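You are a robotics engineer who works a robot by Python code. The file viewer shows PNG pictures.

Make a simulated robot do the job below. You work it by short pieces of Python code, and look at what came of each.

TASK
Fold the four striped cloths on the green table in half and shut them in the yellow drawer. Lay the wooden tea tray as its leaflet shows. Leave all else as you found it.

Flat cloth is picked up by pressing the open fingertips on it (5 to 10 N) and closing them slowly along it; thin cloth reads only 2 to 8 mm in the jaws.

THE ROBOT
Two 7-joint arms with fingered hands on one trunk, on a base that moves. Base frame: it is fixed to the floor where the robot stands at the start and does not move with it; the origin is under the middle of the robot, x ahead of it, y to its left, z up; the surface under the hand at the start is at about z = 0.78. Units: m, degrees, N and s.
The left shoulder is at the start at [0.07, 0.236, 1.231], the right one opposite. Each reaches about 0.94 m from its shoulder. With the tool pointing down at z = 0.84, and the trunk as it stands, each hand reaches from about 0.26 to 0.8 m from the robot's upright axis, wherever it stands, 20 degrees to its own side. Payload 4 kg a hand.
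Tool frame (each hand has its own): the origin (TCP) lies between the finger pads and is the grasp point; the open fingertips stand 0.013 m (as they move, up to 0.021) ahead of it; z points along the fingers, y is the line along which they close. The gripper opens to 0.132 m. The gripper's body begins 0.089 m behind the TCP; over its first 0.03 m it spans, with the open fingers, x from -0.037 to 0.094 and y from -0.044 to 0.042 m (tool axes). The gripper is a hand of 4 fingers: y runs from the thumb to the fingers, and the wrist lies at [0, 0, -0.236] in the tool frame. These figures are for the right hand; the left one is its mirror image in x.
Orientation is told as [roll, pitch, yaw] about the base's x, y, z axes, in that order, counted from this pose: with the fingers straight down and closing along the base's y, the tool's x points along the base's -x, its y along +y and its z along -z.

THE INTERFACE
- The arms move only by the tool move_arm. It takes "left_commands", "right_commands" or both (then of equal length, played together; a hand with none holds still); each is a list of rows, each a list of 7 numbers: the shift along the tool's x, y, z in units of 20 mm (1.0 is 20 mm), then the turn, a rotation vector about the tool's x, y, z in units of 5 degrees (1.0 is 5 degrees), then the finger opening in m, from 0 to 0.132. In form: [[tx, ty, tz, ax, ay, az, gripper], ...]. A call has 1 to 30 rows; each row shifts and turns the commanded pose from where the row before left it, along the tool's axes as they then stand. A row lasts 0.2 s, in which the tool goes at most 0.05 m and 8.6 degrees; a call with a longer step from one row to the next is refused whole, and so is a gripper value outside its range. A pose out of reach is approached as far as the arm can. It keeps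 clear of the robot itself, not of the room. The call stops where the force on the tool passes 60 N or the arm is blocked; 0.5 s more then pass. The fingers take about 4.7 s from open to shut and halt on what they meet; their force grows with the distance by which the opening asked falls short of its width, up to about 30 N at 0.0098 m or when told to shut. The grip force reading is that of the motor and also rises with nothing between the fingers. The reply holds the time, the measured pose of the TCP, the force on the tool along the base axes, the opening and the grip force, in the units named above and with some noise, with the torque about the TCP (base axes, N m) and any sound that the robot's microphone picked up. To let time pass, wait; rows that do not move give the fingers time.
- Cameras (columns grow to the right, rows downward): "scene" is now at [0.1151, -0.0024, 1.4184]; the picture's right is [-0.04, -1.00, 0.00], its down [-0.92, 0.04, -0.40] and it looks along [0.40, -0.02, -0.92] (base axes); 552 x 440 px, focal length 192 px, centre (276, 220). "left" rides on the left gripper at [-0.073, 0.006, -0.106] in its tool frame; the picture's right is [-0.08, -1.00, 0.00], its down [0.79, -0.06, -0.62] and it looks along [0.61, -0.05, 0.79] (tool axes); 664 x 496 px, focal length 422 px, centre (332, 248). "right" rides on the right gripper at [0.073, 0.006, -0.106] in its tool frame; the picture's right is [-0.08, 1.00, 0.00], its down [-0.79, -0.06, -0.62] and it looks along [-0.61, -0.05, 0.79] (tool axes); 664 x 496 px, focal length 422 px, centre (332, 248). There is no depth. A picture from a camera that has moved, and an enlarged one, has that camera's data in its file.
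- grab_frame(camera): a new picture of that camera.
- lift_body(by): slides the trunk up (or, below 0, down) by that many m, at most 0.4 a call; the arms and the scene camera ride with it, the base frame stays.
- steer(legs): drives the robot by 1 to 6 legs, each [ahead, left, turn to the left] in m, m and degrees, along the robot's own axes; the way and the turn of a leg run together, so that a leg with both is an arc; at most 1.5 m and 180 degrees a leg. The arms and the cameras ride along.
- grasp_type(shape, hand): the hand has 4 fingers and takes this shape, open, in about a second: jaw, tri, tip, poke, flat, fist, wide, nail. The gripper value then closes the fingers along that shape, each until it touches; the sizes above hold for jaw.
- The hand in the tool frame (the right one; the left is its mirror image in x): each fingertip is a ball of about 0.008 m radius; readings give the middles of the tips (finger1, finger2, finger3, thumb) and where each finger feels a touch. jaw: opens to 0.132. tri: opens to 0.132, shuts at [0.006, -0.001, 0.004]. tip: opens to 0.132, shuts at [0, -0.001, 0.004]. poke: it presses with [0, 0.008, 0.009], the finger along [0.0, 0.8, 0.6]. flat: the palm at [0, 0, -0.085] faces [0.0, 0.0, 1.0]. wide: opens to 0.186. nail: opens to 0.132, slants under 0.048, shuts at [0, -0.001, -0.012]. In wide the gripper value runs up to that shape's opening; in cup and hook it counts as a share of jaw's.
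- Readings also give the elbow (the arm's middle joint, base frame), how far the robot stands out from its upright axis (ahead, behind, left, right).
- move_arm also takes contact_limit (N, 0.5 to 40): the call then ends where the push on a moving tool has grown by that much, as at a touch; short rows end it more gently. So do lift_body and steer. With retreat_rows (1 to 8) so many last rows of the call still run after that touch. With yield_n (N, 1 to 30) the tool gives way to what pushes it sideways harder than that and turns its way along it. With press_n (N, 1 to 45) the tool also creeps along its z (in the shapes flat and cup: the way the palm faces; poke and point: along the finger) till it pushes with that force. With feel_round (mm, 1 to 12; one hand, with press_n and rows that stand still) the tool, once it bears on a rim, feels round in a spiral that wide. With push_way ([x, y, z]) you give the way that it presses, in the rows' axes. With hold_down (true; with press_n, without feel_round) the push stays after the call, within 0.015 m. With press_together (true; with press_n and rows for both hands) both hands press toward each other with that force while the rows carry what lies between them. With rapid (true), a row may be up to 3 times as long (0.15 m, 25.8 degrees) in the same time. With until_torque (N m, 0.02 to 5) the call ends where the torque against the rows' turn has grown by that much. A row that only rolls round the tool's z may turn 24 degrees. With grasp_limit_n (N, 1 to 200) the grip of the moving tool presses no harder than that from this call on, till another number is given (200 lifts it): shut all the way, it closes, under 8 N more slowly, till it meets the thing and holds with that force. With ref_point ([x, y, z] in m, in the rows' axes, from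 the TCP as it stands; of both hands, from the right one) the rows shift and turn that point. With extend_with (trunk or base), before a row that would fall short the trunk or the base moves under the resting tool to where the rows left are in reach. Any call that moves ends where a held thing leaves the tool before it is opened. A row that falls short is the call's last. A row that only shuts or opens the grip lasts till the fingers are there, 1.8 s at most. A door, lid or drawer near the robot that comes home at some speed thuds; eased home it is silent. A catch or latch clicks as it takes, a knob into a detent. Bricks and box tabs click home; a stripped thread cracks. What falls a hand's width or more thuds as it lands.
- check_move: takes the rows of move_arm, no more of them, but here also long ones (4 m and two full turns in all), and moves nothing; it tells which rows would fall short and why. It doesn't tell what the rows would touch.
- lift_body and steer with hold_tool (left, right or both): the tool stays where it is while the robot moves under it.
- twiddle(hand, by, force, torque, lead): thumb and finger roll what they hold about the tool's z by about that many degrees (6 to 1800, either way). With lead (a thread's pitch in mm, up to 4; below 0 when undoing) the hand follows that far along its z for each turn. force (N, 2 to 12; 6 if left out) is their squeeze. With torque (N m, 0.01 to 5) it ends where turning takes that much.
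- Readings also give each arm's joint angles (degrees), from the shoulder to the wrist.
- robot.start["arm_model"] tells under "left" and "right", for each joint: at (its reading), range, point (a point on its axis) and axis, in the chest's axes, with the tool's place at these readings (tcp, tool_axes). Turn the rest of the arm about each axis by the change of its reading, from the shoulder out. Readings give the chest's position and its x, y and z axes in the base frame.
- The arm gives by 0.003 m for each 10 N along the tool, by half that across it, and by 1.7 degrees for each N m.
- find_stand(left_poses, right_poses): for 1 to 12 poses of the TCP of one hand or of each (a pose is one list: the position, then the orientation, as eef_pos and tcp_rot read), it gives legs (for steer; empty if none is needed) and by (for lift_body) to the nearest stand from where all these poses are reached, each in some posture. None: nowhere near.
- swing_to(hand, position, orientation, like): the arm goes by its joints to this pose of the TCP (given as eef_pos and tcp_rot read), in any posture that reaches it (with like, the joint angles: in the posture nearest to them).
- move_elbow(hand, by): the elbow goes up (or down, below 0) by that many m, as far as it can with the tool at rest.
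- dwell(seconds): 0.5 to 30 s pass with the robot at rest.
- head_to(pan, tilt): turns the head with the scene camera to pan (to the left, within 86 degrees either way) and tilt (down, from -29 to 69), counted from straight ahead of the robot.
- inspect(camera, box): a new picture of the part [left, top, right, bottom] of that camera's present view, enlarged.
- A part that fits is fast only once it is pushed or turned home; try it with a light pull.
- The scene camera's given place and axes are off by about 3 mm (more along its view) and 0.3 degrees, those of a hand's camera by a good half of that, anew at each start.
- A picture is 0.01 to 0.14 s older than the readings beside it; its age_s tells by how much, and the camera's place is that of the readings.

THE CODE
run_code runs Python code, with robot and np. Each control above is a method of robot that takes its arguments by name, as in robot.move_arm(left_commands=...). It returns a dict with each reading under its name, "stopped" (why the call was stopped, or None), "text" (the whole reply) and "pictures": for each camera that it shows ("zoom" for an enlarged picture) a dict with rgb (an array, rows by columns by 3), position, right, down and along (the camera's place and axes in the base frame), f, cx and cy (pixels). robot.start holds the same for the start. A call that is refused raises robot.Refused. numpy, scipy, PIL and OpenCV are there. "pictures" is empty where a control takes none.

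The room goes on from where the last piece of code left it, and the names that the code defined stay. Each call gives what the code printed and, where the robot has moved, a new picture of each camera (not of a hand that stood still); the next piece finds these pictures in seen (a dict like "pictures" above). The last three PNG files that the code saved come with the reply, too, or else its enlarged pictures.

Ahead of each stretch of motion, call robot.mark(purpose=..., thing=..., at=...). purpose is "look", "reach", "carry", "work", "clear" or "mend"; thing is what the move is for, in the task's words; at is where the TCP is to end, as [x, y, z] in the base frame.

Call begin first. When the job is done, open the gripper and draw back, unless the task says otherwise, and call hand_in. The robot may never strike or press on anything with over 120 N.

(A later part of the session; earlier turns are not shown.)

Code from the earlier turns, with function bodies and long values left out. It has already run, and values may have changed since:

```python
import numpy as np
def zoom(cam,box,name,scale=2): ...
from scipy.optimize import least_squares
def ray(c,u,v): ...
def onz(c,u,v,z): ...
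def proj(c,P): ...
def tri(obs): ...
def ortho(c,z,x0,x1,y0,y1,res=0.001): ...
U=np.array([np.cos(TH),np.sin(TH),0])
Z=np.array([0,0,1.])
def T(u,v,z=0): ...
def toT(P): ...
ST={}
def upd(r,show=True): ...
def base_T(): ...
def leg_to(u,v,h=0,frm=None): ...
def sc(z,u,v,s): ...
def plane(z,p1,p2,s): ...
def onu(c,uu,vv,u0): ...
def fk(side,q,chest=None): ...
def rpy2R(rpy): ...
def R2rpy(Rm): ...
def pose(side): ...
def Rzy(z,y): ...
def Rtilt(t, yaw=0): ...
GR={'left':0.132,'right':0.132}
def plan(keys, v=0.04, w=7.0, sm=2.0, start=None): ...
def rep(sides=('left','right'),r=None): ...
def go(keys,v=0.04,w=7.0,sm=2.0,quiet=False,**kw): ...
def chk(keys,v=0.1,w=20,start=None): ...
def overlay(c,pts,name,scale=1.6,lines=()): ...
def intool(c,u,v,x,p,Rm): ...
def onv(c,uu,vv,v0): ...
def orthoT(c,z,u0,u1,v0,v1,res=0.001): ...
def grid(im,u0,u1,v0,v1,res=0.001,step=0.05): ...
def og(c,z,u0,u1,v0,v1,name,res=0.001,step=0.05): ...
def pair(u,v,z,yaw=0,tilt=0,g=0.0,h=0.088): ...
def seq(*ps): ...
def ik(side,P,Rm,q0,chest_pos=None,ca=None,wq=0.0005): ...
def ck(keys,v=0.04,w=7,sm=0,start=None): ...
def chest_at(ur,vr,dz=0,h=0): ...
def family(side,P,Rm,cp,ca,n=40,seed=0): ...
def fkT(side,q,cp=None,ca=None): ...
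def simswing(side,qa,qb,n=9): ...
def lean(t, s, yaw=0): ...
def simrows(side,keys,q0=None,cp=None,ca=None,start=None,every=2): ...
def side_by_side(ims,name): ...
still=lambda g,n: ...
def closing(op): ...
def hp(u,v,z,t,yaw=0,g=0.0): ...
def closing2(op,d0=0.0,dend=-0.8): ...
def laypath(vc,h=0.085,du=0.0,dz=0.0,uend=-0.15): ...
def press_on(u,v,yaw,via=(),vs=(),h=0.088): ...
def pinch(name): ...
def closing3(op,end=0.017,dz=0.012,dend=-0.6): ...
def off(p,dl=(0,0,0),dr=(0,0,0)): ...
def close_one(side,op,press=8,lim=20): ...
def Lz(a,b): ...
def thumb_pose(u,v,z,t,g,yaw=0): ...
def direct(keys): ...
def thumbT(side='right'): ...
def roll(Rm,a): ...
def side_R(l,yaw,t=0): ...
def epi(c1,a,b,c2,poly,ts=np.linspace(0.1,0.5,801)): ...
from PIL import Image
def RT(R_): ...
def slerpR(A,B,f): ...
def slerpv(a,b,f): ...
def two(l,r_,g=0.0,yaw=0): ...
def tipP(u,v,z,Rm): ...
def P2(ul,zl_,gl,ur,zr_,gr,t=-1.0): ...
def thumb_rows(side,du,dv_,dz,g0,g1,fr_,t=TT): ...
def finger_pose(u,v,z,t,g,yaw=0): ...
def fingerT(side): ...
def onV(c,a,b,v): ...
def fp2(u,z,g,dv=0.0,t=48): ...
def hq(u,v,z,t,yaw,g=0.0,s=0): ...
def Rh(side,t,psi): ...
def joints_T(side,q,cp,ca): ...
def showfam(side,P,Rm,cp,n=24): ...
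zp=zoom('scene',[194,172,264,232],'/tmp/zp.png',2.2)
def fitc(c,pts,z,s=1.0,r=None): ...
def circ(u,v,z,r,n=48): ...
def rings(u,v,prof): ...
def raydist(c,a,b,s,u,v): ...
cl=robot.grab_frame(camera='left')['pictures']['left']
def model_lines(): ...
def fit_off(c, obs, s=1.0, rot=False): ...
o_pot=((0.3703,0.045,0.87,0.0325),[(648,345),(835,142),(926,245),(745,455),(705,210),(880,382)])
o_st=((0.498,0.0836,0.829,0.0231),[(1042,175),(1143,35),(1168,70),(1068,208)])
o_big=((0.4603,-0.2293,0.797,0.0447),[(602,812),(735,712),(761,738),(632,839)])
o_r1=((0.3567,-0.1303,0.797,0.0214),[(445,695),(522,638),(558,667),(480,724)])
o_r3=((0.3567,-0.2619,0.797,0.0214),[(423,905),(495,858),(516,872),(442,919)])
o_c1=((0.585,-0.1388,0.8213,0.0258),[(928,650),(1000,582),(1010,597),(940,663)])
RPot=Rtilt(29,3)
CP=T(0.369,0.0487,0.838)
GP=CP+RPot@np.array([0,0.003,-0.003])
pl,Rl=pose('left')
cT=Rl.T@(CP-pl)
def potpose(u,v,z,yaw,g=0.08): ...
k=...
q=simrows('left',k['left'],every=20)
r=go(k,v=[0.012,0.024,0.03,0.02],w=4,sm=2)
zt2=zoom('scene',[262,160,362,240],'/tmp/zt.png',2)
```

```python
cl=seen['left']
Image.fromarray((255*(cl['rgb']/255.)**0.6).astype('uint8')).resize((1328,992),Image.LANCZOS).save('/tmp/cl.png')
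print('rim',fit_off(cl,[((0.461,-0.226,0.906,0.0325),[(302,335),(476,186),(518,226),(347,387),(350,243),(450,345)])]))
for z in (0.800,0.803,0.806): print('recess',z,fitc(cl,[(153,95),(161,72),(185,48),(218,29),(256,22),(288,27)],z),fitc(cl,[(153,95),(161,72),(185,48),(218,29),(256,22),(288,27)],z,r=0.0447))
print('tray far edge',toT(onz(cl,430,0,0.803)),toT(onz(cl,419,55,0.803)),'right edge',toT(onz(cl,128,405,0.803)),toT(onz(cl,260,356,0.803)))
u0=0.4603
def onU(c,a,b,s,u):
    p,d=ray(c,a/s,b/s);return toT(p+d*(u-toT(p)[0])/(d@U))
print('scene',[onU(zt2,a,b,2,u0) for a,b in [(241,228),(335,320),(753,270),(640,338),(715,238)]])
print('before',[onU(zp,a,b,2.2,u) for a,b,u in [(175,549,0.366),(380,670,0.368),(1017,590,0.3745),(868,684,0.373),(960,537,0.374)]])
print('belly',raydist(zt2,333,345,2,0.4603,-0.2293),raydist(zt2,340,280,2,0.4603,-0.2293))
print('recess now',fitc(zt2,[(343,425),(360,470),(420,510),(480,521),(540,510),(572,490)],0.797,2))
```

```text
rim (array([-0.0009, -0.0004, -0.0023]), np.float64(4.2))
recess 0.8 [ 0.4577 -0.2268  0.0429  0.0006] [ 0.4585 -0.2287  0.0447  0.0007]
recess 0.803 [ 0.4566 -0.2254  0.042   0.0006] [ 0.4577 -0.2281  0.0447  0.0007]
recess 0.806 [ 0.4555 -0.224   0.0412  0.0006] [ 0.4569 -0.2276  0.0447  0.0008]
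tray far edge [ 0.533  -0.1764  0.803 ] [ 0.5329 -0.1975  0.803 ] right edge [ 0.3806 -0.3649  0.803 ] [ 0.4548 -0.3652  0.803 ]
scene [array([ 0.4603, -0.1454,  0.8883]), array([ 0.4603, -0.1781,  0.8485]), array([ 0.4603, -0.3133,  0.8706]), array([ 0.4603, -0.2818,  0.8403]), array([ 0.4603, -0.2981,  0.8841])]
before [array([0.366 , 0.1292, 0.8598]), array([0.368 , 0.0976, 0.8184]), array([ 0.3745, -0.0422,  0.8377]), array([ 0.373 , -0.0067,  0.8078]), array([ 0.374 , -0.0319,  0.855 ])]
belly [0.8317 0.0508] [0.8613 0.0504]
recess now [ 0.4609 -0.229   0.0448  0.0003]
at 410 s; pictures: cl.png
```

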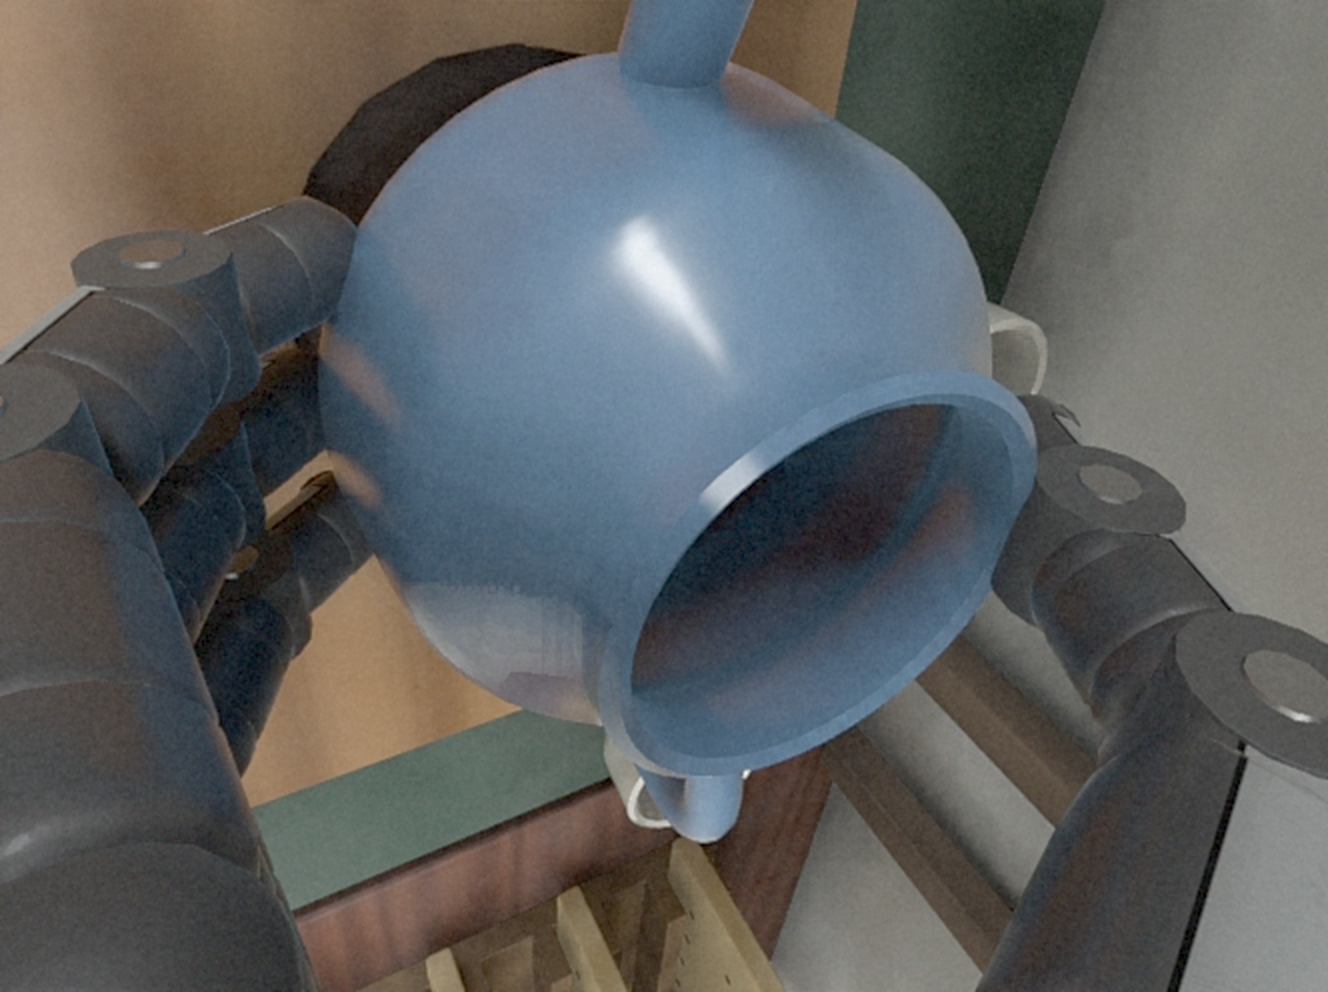

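```python
robot.mark(purpose='carry',thing='teapot',at=list(potpose(0.4595,-0.226,0.845,0)[0]))
k={'left':[potpose(0.4595,-0.2262,0.858,0),potpose(0.4595,-0.2262,0.838,0)]}
r=go(k,v=0.004,w=4,sm=0,contact_limit=3.5)
print('drop',0.8657-toT(pose('left')[0])[2])
```

```text
STOPPED: stopped in row 6 (left hand): the force on the tool changed by as much as was asked; the commanded pose now lies on the row's line, as far along as the tool got
  | left_touch: [[-0.0209, 0.0449, 0.0062], [-0.0007, 0.0503, 0.0056], [0.0208, 0.0478, 0.0046], [0.0009, -0.0501, 0.0009]]
  | left joints allow a turn about the tool's z of: [110.0, -190.0]
  | stopped in row 6 (left hand): the force on the tool changed by as much as was asked; the commanded pose now lies on the row's line, as far along as the tool got
left T [ 0.4559 -0.2262  0.8513] rpyT [-29.1   0.1  89.7] F [ 0.7  0.1 -3.5] w 0.0899 gf 19.9 q [106.4, -10.4, -115.0, 71.6, -64.3, -5.1, -6.6] elb [0.2027 0.028  1.215 ]
t 411.6 base [-0.1924 -0.1164 -0.2   ] chest z 1.132
drop 0.01440000000000008
at 412 s; pictures: scene, left
```

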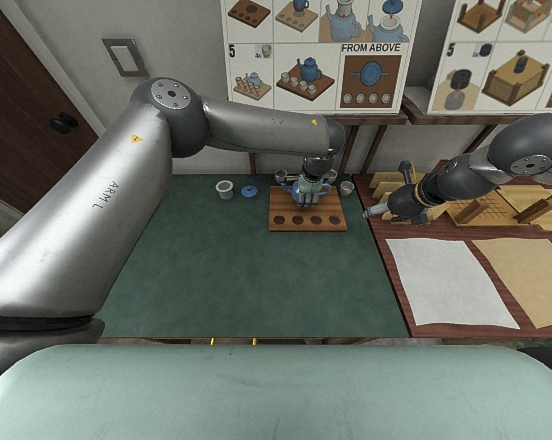

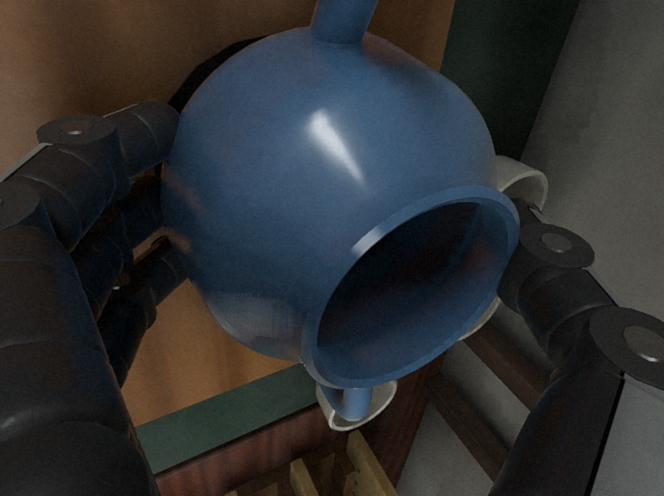

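```python
zt2=zoom('scene',[275,165,345,220],'/tmp/zt.png',2.2)
lines=rings(0.4603,-0.2293,[(0.79,0.0394),(0.83,0.051)])+[circ(0.4603,-0.2293,0.797,0.0447)]
overlay(zt2,[T(0.4603,-0.2293+0.0842,0.8698),T(0.4603,-0.2293-0.0872,0.8477),T(0.4603,-0.2293-0.077,0.865)],'/tmp/o.png',2.2,lines=lines)
```

```text
at 412 s; pictures: zt.png, o.png
```

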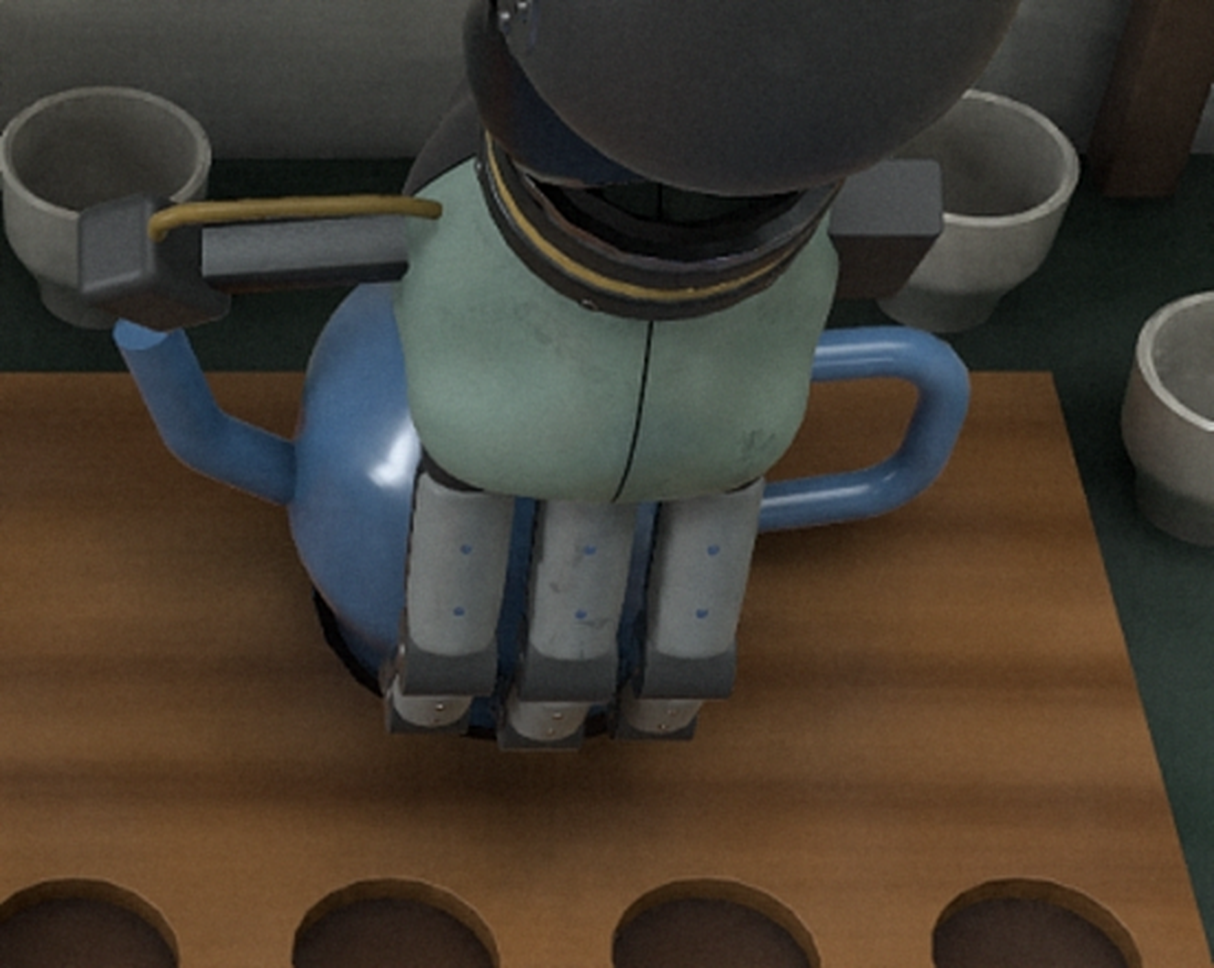

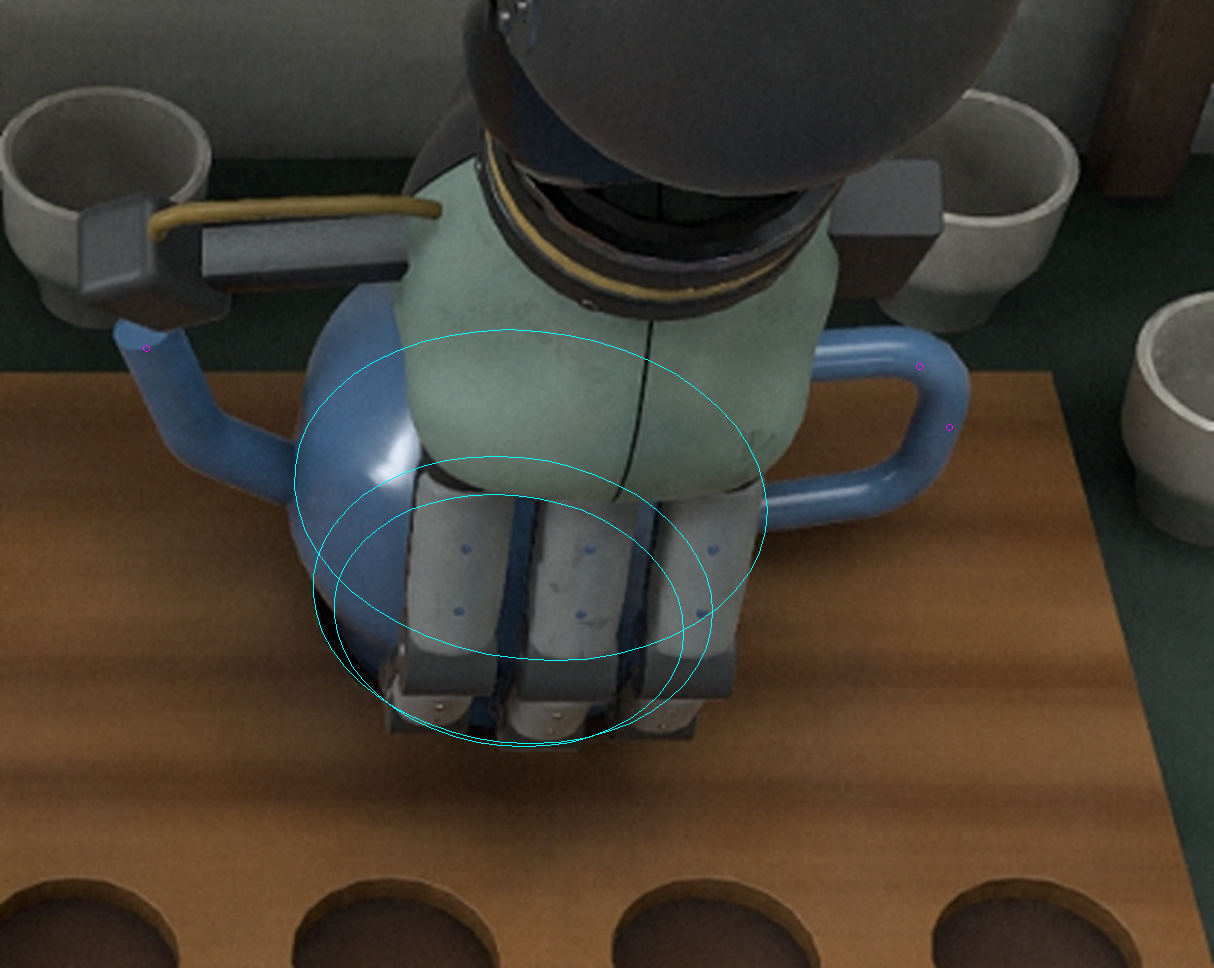

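```python
pl,Rl=pose('left')
robot.mark(purpose='clear',thing='teapot',at=list(pl-0.075*Rl[:,2]))
dz=[float(x) for x in Rl.T@(-0.002*Z)/0.02]
r=upd(robot.move_arm(left_commands=[[*dz,0,0,0,0.08],[0,0,0,0,0,0,0.10],[0,0,0,0,0,0,0.122]]));GR['left']=0.122;rep(['left'],r)
k={'left':[(pl-0.035*Rl[:,2],Rl,0.132),(pl-0.08*Rl[:,2]-0.005*U,Rl,0.132)]}
r=go(k,v=[0.015,0.03],sm=1.5)
r=upd(robot.grasp_type(shape='tip',hand='left'));GR['left']=ST['left_width'];print(ST['left_fingertips'],ST['left_width'])
L2=robot.grab_frame(camera='left')['pictures']['left']
Image.fromarray((255*(L2['rgb']/255.)**0.7).astype('uint8')).resize((1328,992),Image.LANCZOS).save('/tmp/cl.png')
```

```text
| left joints allow a turn about the tool's z of: [110.0, -190.0]
left T [ 0.4561 -0.2261  0.8492] rpyT [-29.2   0.1  89.7] F [ 0.5  0.  -0.9] w 0.1206 gf 0.1 q [106.2, -10.5, -115.2, 71.6, -64.1, -5.4, -6.5] elb [0.2036 0.0277 1.213 ]
t 413.8 base [-0.1924 -0.1164 -0.2   ] chest z 1.1321
  | left joints allow a turn about the tool's z of: [140.0, -180.0]
left T [ 0.4113 -0.2259  0.9218] rpyT [-29.2   0.2  89.7] F [ 0.3  0.2 -0.8] w 0.1318 gf 0.1 q [113.9, -7.2, -107.6, 82.4, -72.1, -3.2, -0.4] elb [0.1919 0.0447 1.262 ]
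t 415.3 base [-0.1924 -0.1164 -0.2   ] chest z 1.132
[[-0.0228, 0.0977, -0.0082], [-0.0001, 0.074, 0.0048], [0.0238, 0.0975, -0.0091], [-0.0002, -0.0757, 0.0033]] 0.1311
at 416 s; pictures: scene, left, cl.png
```

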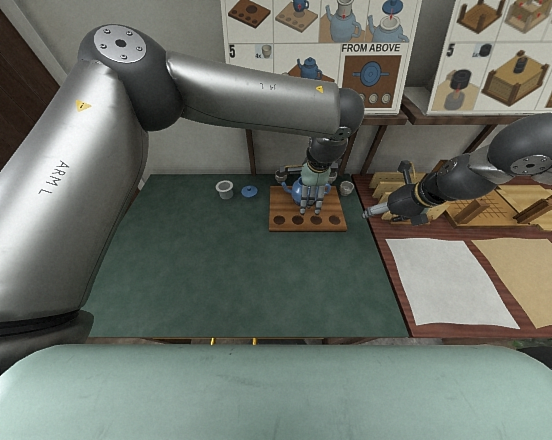

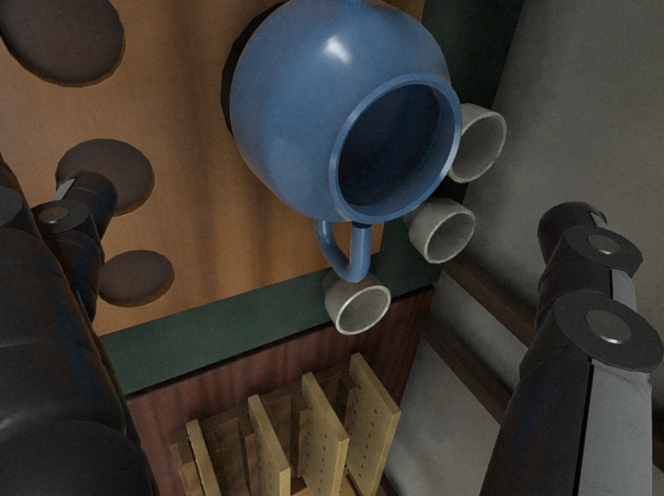

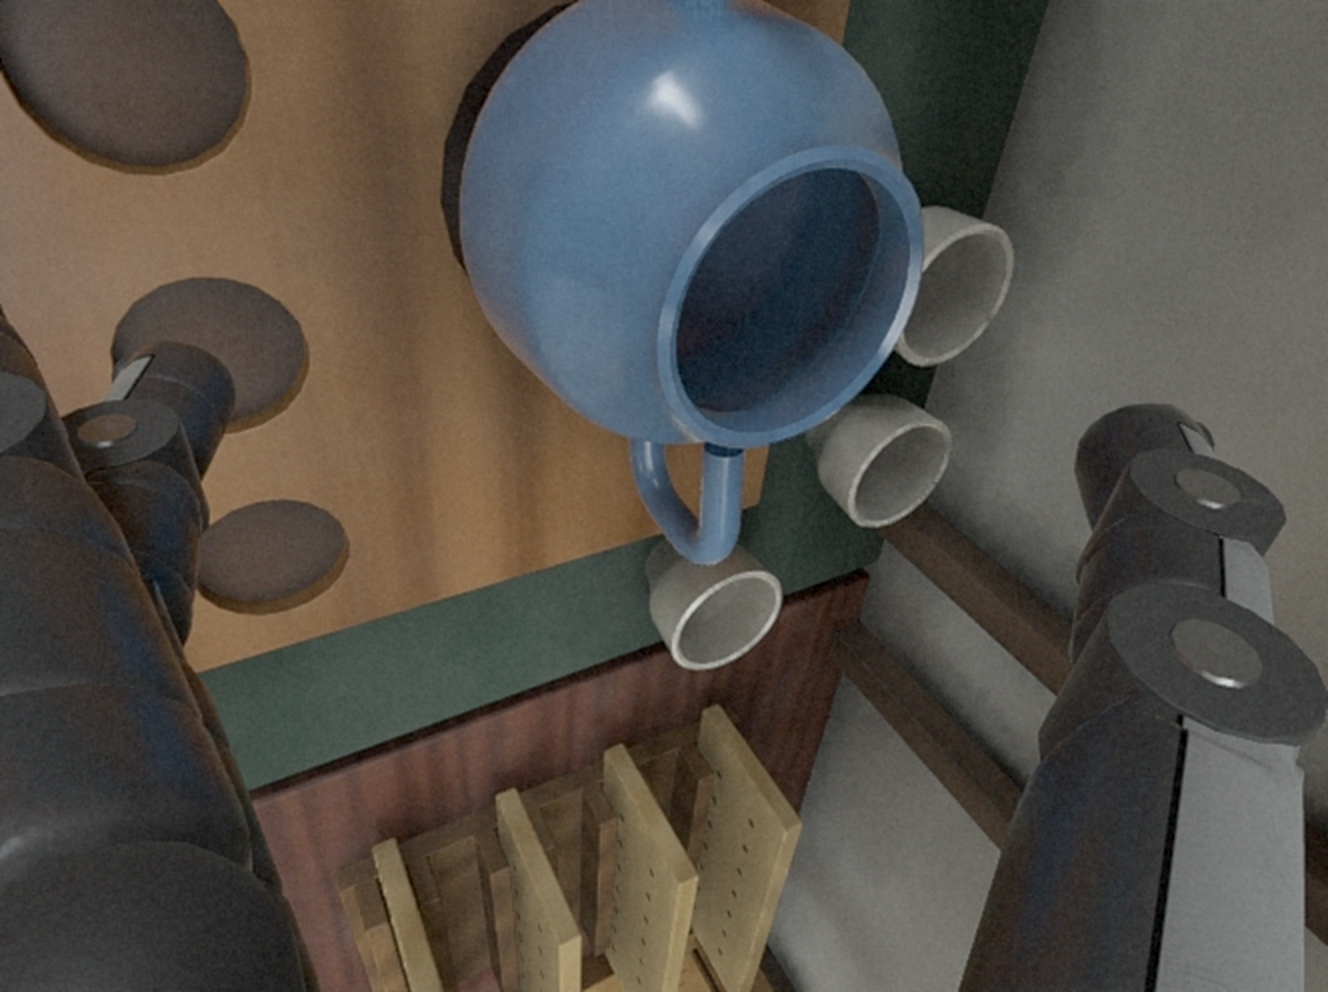

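```python
print('pot rim (left cam)',fit_off(L2,[((0.4603,-0.2293,0.88,0.0325),[(658,340),(832,145),(923,243),(740,446),(715,205),(875,378)])],2),'recess',fit_off(L2,[((0.3567,-0.2619,0.797,0.0214),[(112,350),(205,278),(309,355),(250,428)]),((0.3567,-0.3277,0.797,0.0214),[(197,575),(280,500),(349,547),(258,613)]),((0.3567,-0.1961,0.797,0.0214),[(160,173),(250,80),(50,125)])],2))
RS=Rh('left',57,4)
pl,Rl=pose('left')
PS=T(0.498,0.087,0.836)
k1={'left':[(T(0.375,-0.12,0.95),slerpR(Rl,RS,0.3),0.092),(T(0.40,0.02,0.935),slerpR(Rl,RS,0.75),0.092),(PS-0.035*RS[:,2]+0.025*Z,RS,0.092)]}
k2=[(PS,RS,0.092),(PS+0.07*Z-0.02*U,RS,0.06),(T(0.45,-0.10,0.945),RS,0.06),(T(0.46,-0.226,0.943),RS,0.06),(T(0.46,-0.226,0.887),RS,0.06)]
ck(k1);ck({'left':k1['left']+k2},v=0.06,w=10)
q=simrows('left',k1['left']+k2,every=3)
```

```text
pot rim (left cam) (array([-0.0011,  0.0035,  0.0109]), np.float64(2.3)) recess (array([-0.0017,  0.0009,  0.0061]), np.float64(2.9))
13 ['every row is in reach']
18 ['every row is in reach']
   [ 0.4023 -0.1992  0.9287] [ 116.   -5. -109.   88.  -73.   -4.   -4.] 0.0
   [ 0.3752 -0.119   0.9499] [ 123.    4. -111.  107.  -76.   -9.  -13.] 0.0
   [ 0.3878 -0.0483  0.9423] [ 125.   10. -119.  117.  -73.  -19.  -30.] 0.0
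   [0.4022 0.0221 0.9333] [ 126.   19. -128.  124.  -68.  -33.  -52.] 0.0
   [0.4647 0.0811 0.8833] [ 122.   27. -144.  117.  -38.  -46.  -96.] 0.0
   [0.4824 0.087  0.8907] [ 123.   27. -145.  115.  -35.  -44. -101.] 0.0
   [ 0.4633 -0.0113  0.9265] [ 124.   13. -134.  114.  -55.  -39.  -79.] 0.0
   [ 0.452  -0.1258  0.9446] [ 123.   -3. -125.  104.  -66.  -30.  -68.] 0.0
   [ 0.46   -0.226   0.9261] [ 117.  -18. -123.   85.  -68.  -25.  -70.] 0.0
   [ 0.46  -0.226  0.887] [ 113.  -20. -126.   83.  -66.  -28.  -69.] 0.0
at 416 s; pictures: scene
```

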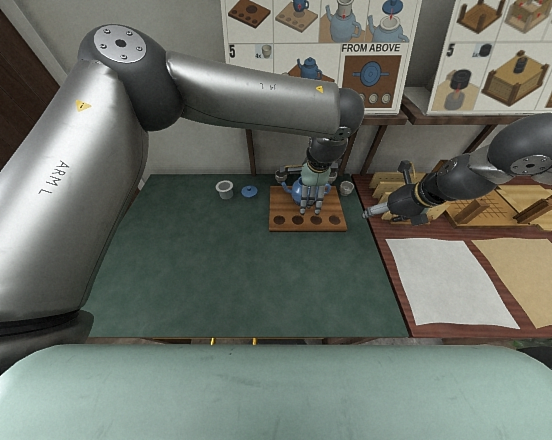

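```python
robot.mark(purpose='reach',thing='strainer',at=list(PS))
r=go(k1,v=0.035,w=7,sm=2)
L3=robot.grab_frame(camera='left')['pictures']['left']
Image.fromarray((255*(L3['rgb']/255.)**0.7).astype('uint8')).resize((1328,992),Image.LANCZOS).save('/tmp/cl.png')
zt2=zoom('scene',[275,165,345,220],'/tmp/zt.png',2.2)
print(ST['left_fingertips'])
```

```text
| left joints allow a turn about the tool's z of: [70.0, -360.0]
left T [0.4676 0.0848 0.8814] rpyT [  0.4 -56.7   3.7] F [ 0.8  1.1 -1.3] w 0.0918 gf 0.0 q [110.6, 39.1, -126.7, 117.3, -46.1, -51.3, -109.6] elb [0.1485 0.3181 1.2158]
t 420.4 base [-0.1924 -0.1164 -0.2   ] chest z 1.1327
[[-0.023, 0.1021, -0.011], [-0.0001, 0.0536, 0.0051], [0.0225, 0.1028, -0.0133], [-0.0002, -0.0558, 0.0043]]
at 420 s; pictures: scene, left, cl.png, zt.png
```

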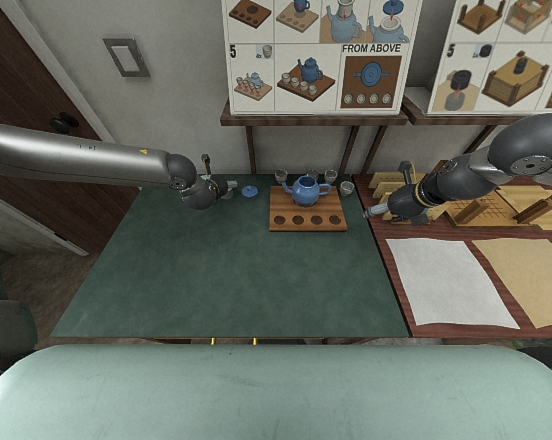

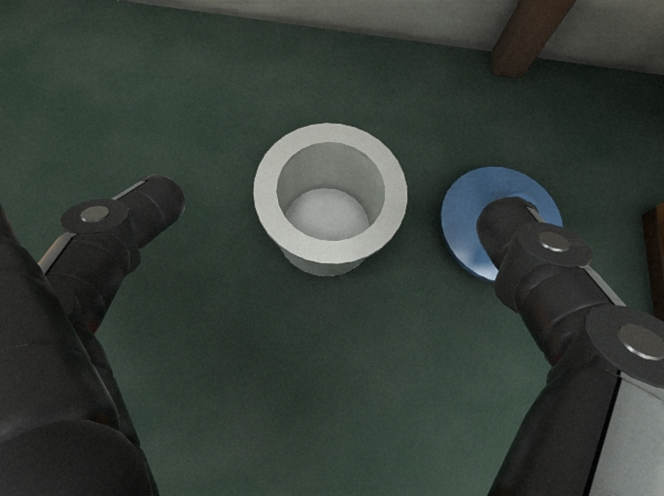

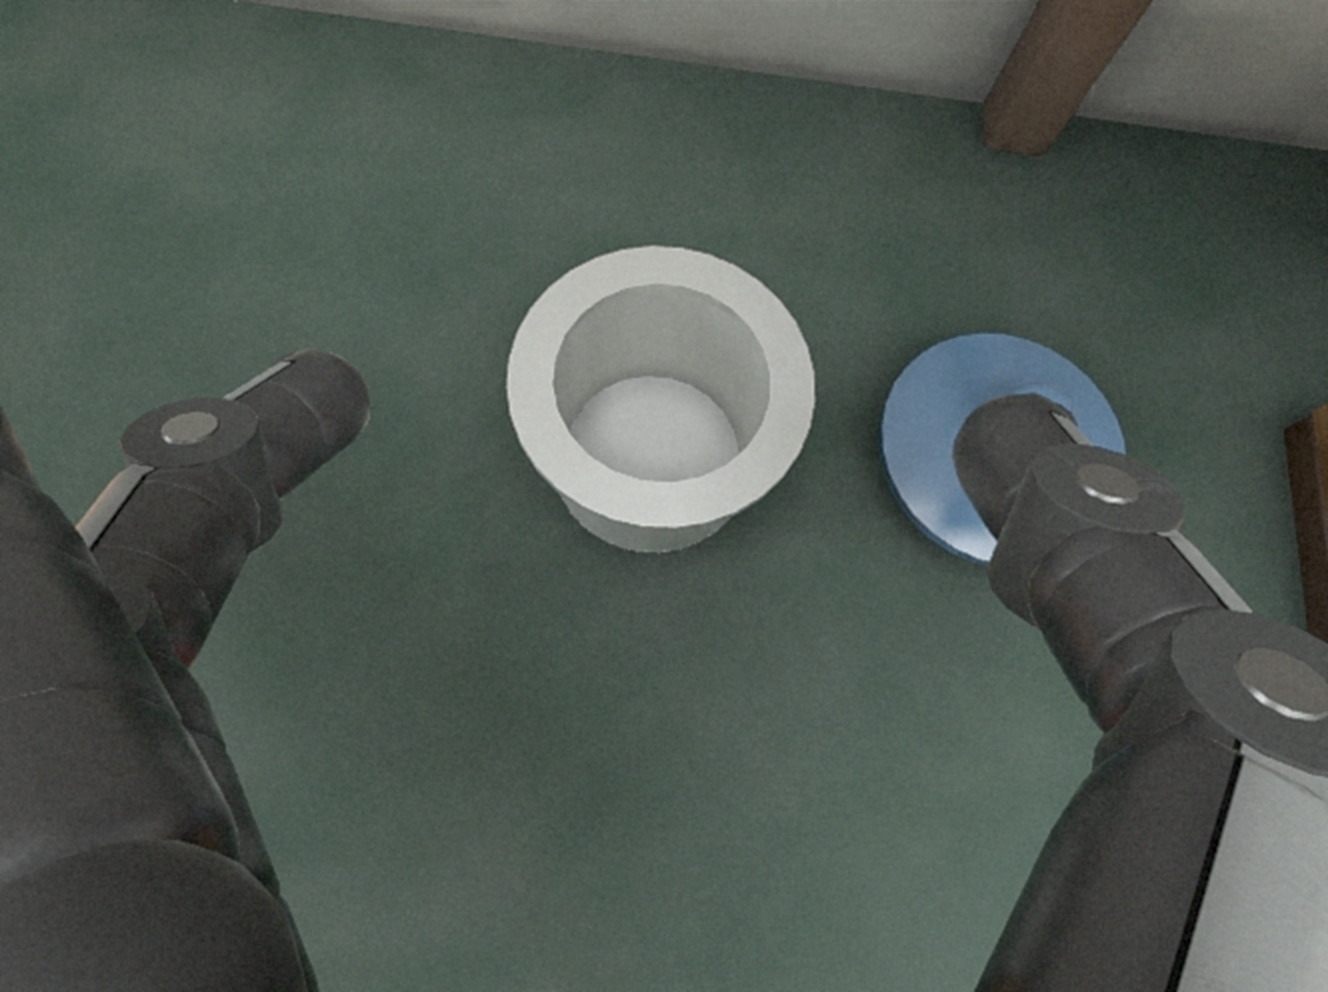

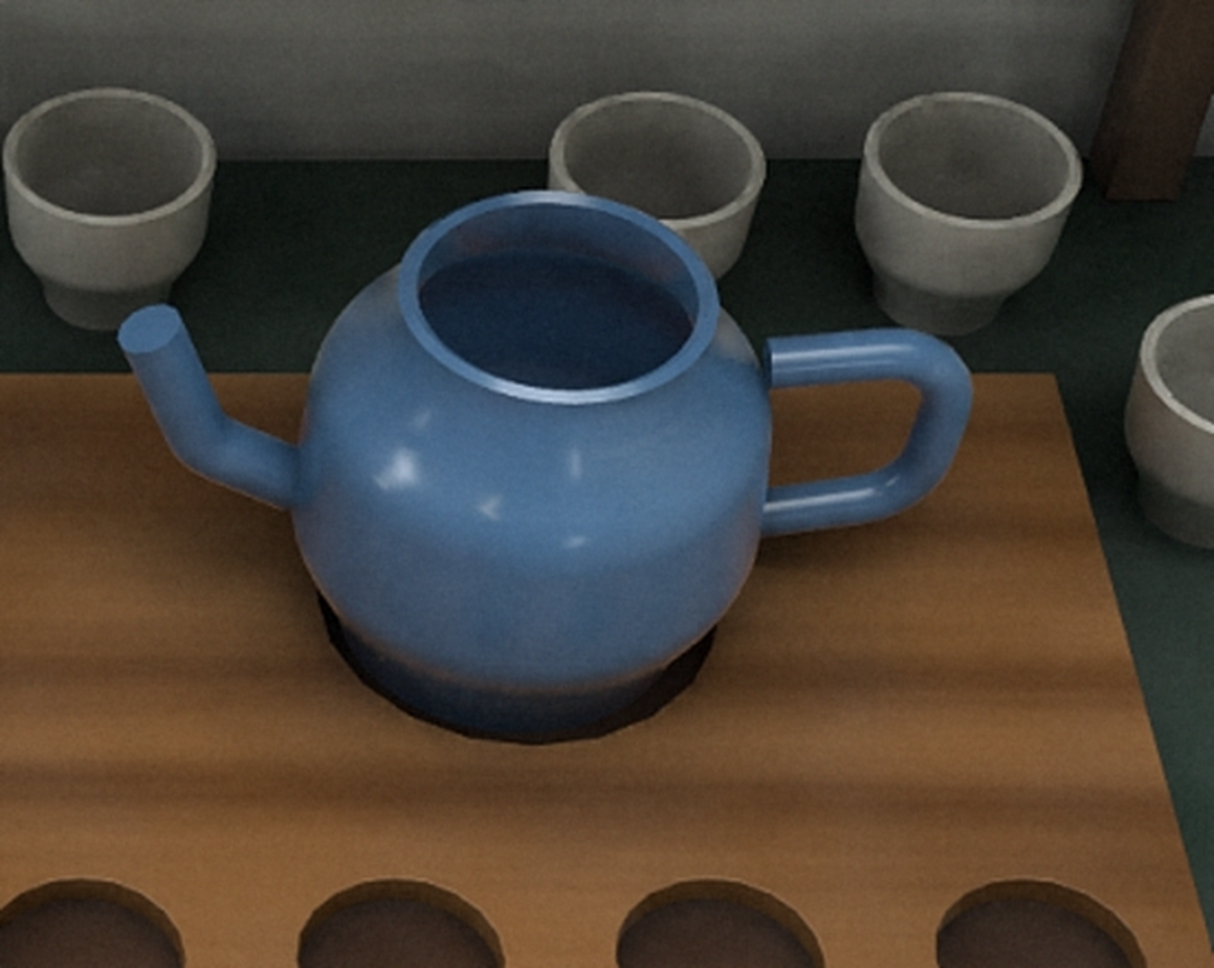

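```python
rimpx=[(398,278),(545,190),(720,305),(575,405),(440,217),(660,218),(685,373),(450,362)]
for z in (0.88,0.882,0.884): print(z,fitc(zt2,rimpx,z,2.2))
print('foot',fitc(zt2,[(345,655),(400,702),(470,727),(530,732),(590,720),(640,692)],0.79,2.2,r=0.0394),'recess',fitc(zt2,[(317,600),(335,660),(410,716),(540,744),(620,730),(690,680),(717,630)],0.797,2.2))
so=((0.498,0.0836,0.829,0.0326),[(507,388),(655,246),(815,388),(662,527),(552,287),(768,285),(772,485),(552,486)])
si=((0.498,0.0836,0.829,0.0231),[(553,382),(660,284),(770,382),(662,481)])
print('strainer',fit_off(L3,[so],2),fit_off(L3,[si],2),fit_off(L3,[so,si],2))
print('foot',fit_off(L3,[so,si,((0.498,0.0836,0.78,0.0262),[(575,520),(610,543),(655,552),(700,542),(727,520)])],2))
lo=((0.5105,-0.009,0.792,0.0324),[(882,430),(985,334),(1125,445),(915,360),(1075,365),(905,505),(960,553)])
print('lid',fit_off(L3,[lo],2))
pl,Rl=pose('left')
overlay(L3,[pl+Rl@np.array(f) for f in ST['left_fingertips']],'/tmp/o.png',2)
```

```text
0.88 [ 0.4664 -0.2291  0.0331  0.0009]
0.882 [ 0.4641 -0.2286  0.033   0.0009]
0.884 [ 0.4618 -0.2281  0.0328  0.0009]
foot [ 0.4649 -0.2268  0.0394  0.0003] recess [ 0.4608 -0.2288  0.0452  0.0009]
strainer (array([0.0007, 0.0033, 0.0112]), np.float64(1.2)) (array([0.0013, 0.0034, 0.0099]), np.float64(0.0)) (array([0.0008, 0.0034, 0.0109]), np.float64(1.3))
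foot (array([0.0014, 0.0034, 0.0102]), np.float64(1.9))
lid (array([-0.0002,  0.0059,  0.0124]), np.float64(0.5))
at 420 s; pictures: o.png
```

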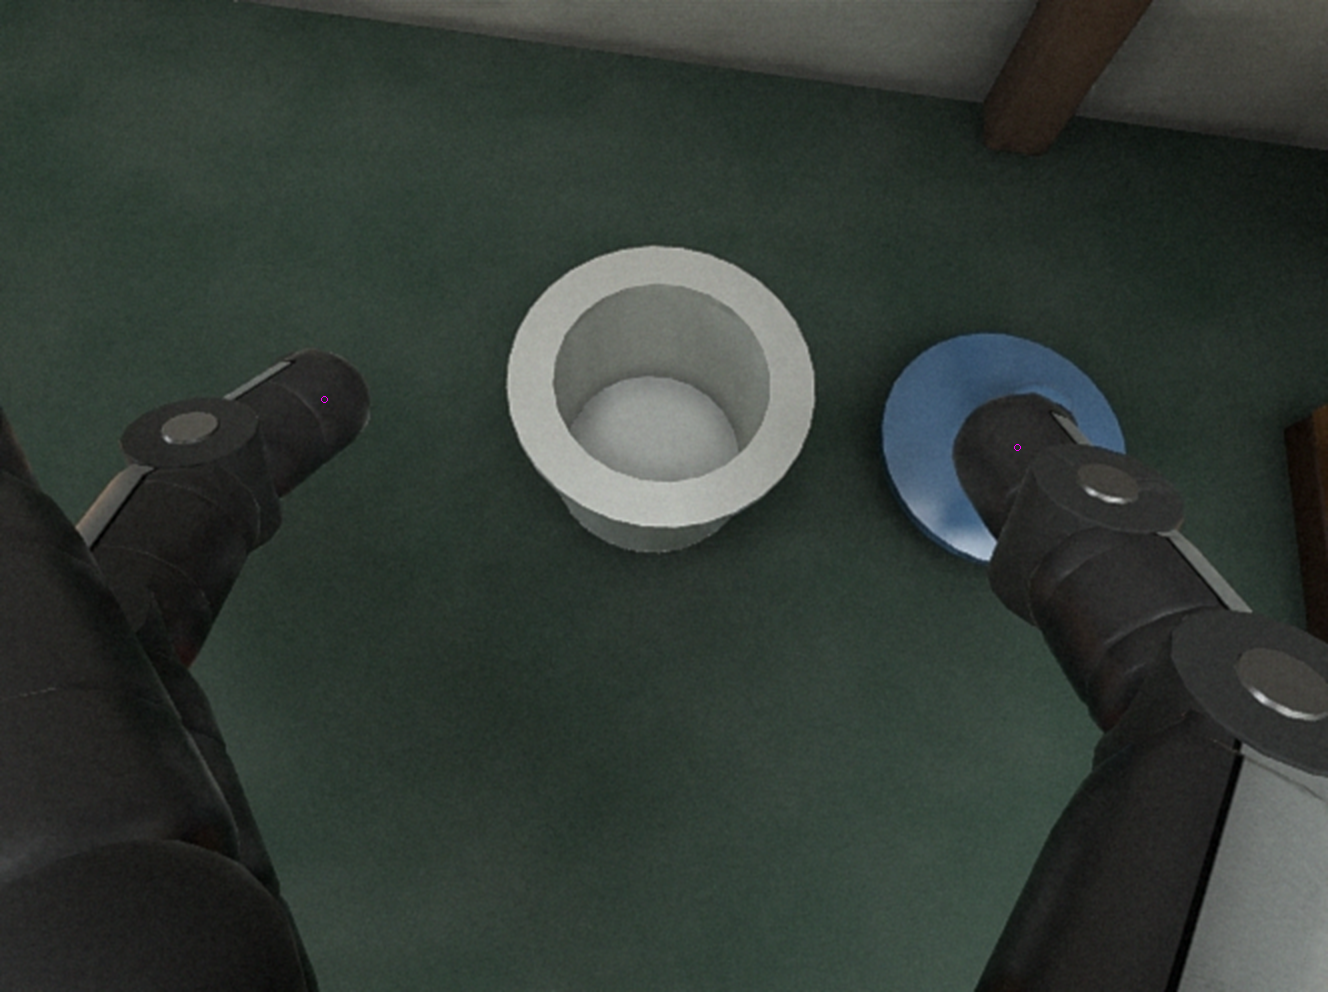

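```python
CS=T(0.4992,0.087,0.8355)
PS=CS-0.0045*RS[:,2]
robot.mark(purpose='reach',thing='strainer',at=list(PS))
r=go({'left':[(PS+0.018*Z-0.004*U,RS,0.084),(PS,RS,0.08)]},v=[0.014,0.009],sm=1.5)
L4=robot.grab_frame(camera='left')['pictures']['left']
Image.fromarray((255*(L4['rgb']/255.)**0.7).astype('uint8')).resize((1328,992),Image.LANCZOS).save('/tmp/cl.png')
def edgefit(c,u,v,z,r,sgn,win=6,n=72,fixr=True,arcs=None,iters=3,ch=None):
    # refine a horizontal circle on the strongest radial edge of the given sign
    from scipy.ndimage import map_coordinates,gaussian_filter
    g=c['rgb'].astype(float);g=g.mean(2) if ch is None else g@np.array(ch);g=gaussian_filter(g,0.7)
    x=np.array([u,v,z]);
    for it in range(iters):
        C=proj(c,np.array(circ(*x,r,n)))[:-1];c0=C.mean(0);px=[]
        for i,p in enumerate(C):
            a=360*i/n
            if arcs and not any(lo<=a<=hi for lo,hi in arcs): continue
            t=C[(i+1)%n]-C[i-1];nn=np.array([t[1],-t[0]]);nn/=np.linalg.norm(nn)
            if nn@(p-c0)<0: nn=-nn
            s=np.arange(-win,win+0.01,0.2);Q=p+s[:,None]*nn
            val=map_coordinates(g,[Q[:,1]-0.5,Q[:,0]-0.5],order=1,mode='nearest');d=sgn*np.gradient(val);j=d.argmax()
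            if d[j]>0.6: px.append(Q[j])
        px=np.array(px)
        def res(y):
            P=np.array([toT(onz(c,a,b,y[2]))[:2] for a,b in px]);return (np.linalg.norm(P-y[:2],axis=1)-r)*1000
        sol=least_squares(res,x,loss='soft_l1',f_scale=0.15,x_scale=0.001);x=sol.x;win=max(2,win/2)
    return x.round(4),len(px),np.median(np.abs(sol.fun)).round(2)
for r_ in (0.0316,0.0326,0.0336):
    print(r_,edgefit(L3,0.499,0.087,0.84-(r_-0.0326)*5.5,r_,-1),edgefit(L4,0.499,0.087,0.84-(r_-0.0326)*4,r_,-1,win=10))
```

```text
| left joints allow a turn about the tool's z of: [60.0, -360.0]
left T [0.496  0.0873 0.838 ] rpyT [  0.6 -57.    3.7] F [ 0.7  1.  -1. ] w 0.08 gf 0.0 q [100.7, 40.2, -123.3, 109.5, -35.2, -53.3, -123.3] elb [0.1561 0.3222 1.1679]
t 422.1 base [-0.1924 -0.1164 -0.2   ] chest z 1.1329
0.0316 (array([0.4963, 0.087 , 0.8447]), 72, np.float64(0.07)) (array([0.4971, 0.0875, 0.8422]), 72, np.float64(0.06))
0.0326 (array([0.4988, 0.0869, 0.8398]), 72, np.float64(0.07)) (array([0.4987, 0.0874, 0.8386]), 72, np.float64(0.06))
0.0336 (array([0.5012, 0.0869, 0.8349]), 72, np.float64(0.07)) (array([0.5003, 0.0873, 0.8349]), 72, np.float64(0.06))
at 422 s; pictures: scene, left, cl.png
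```

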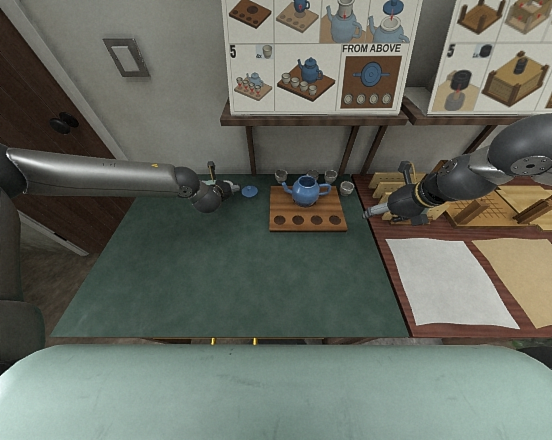

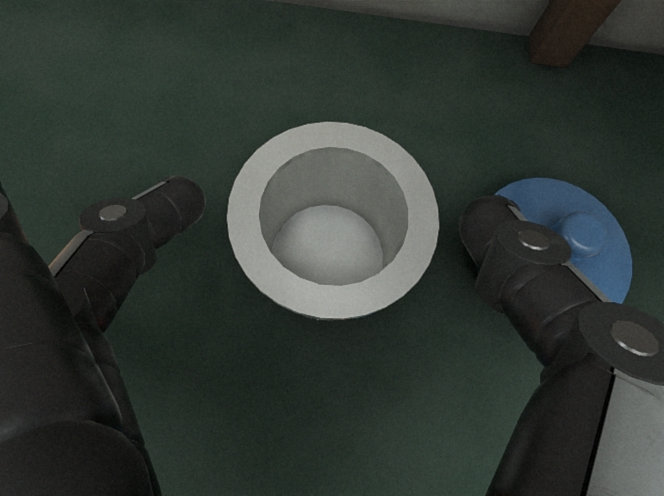

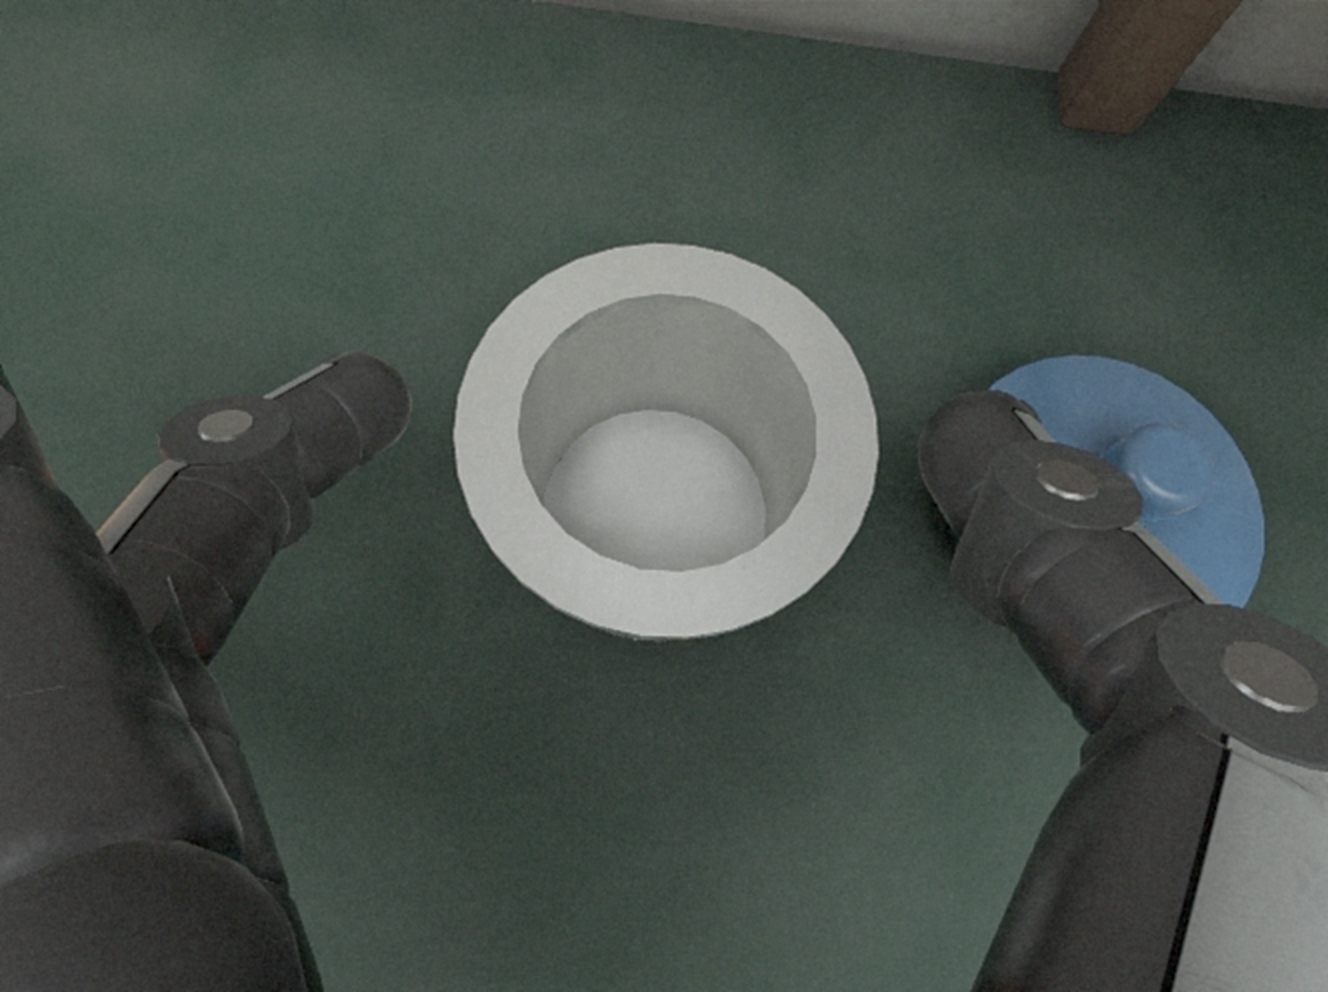

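```python
pl,Rl=pose('left');dz=[float(x) for x in Rl.T@(-0.0012*Z)/0.02]
r=upd(robot.move_arm(left_commands=[[*dz,0,0,0,0.072],[0,0,0,0,0,0,0.066],[0,0,0,0,0,0,0.055]]+still(0.055,2),grasp_limit_n=8));GR['left']=0.055;rep(['left'],r)
print(ST['left_fingertips'])
L5=robot.grab_frame(camera='left')['pictures']['left']
print(edgefit(L5,0.4993,0.0874,0.837,0.033,-1,win=8,arcs=[(0,60),(120,240),(300,360)]))
```

```text
| left_touch: [-, [0.0006, 0.0305, 0.0047], -, [0.0002, -0.0335, 0.0044]]
  | left joints allow a turn about the tool's z of: [60.0, -360.0]
left T [0.4959 0.0878 0.8371] rpyT [  0.6 -57.    3.7] F [ 0.4  1.  -1.2] w 0.0598 gf 8.3 q [100.7, 40.2, -123.5, 109.5, -34.9, -53.3, -123.5] elb [0.1561 0.3222 1.1679]
t 424.8 base [-0.1924 -0.1164 -0.2   ] chest z 1.1329
[[-0.0227, 0.0837, 0.0014], [0.0003, 0.0362, 0.0048], [0.0229, 0.0876, -0.0003], [-0.0001, -0.0413, 0.0036]]
(array([0.499 , 0.0869, 0.8372]), 50, np.float64(0.07))
at 425 s; pictures: scene, left
```

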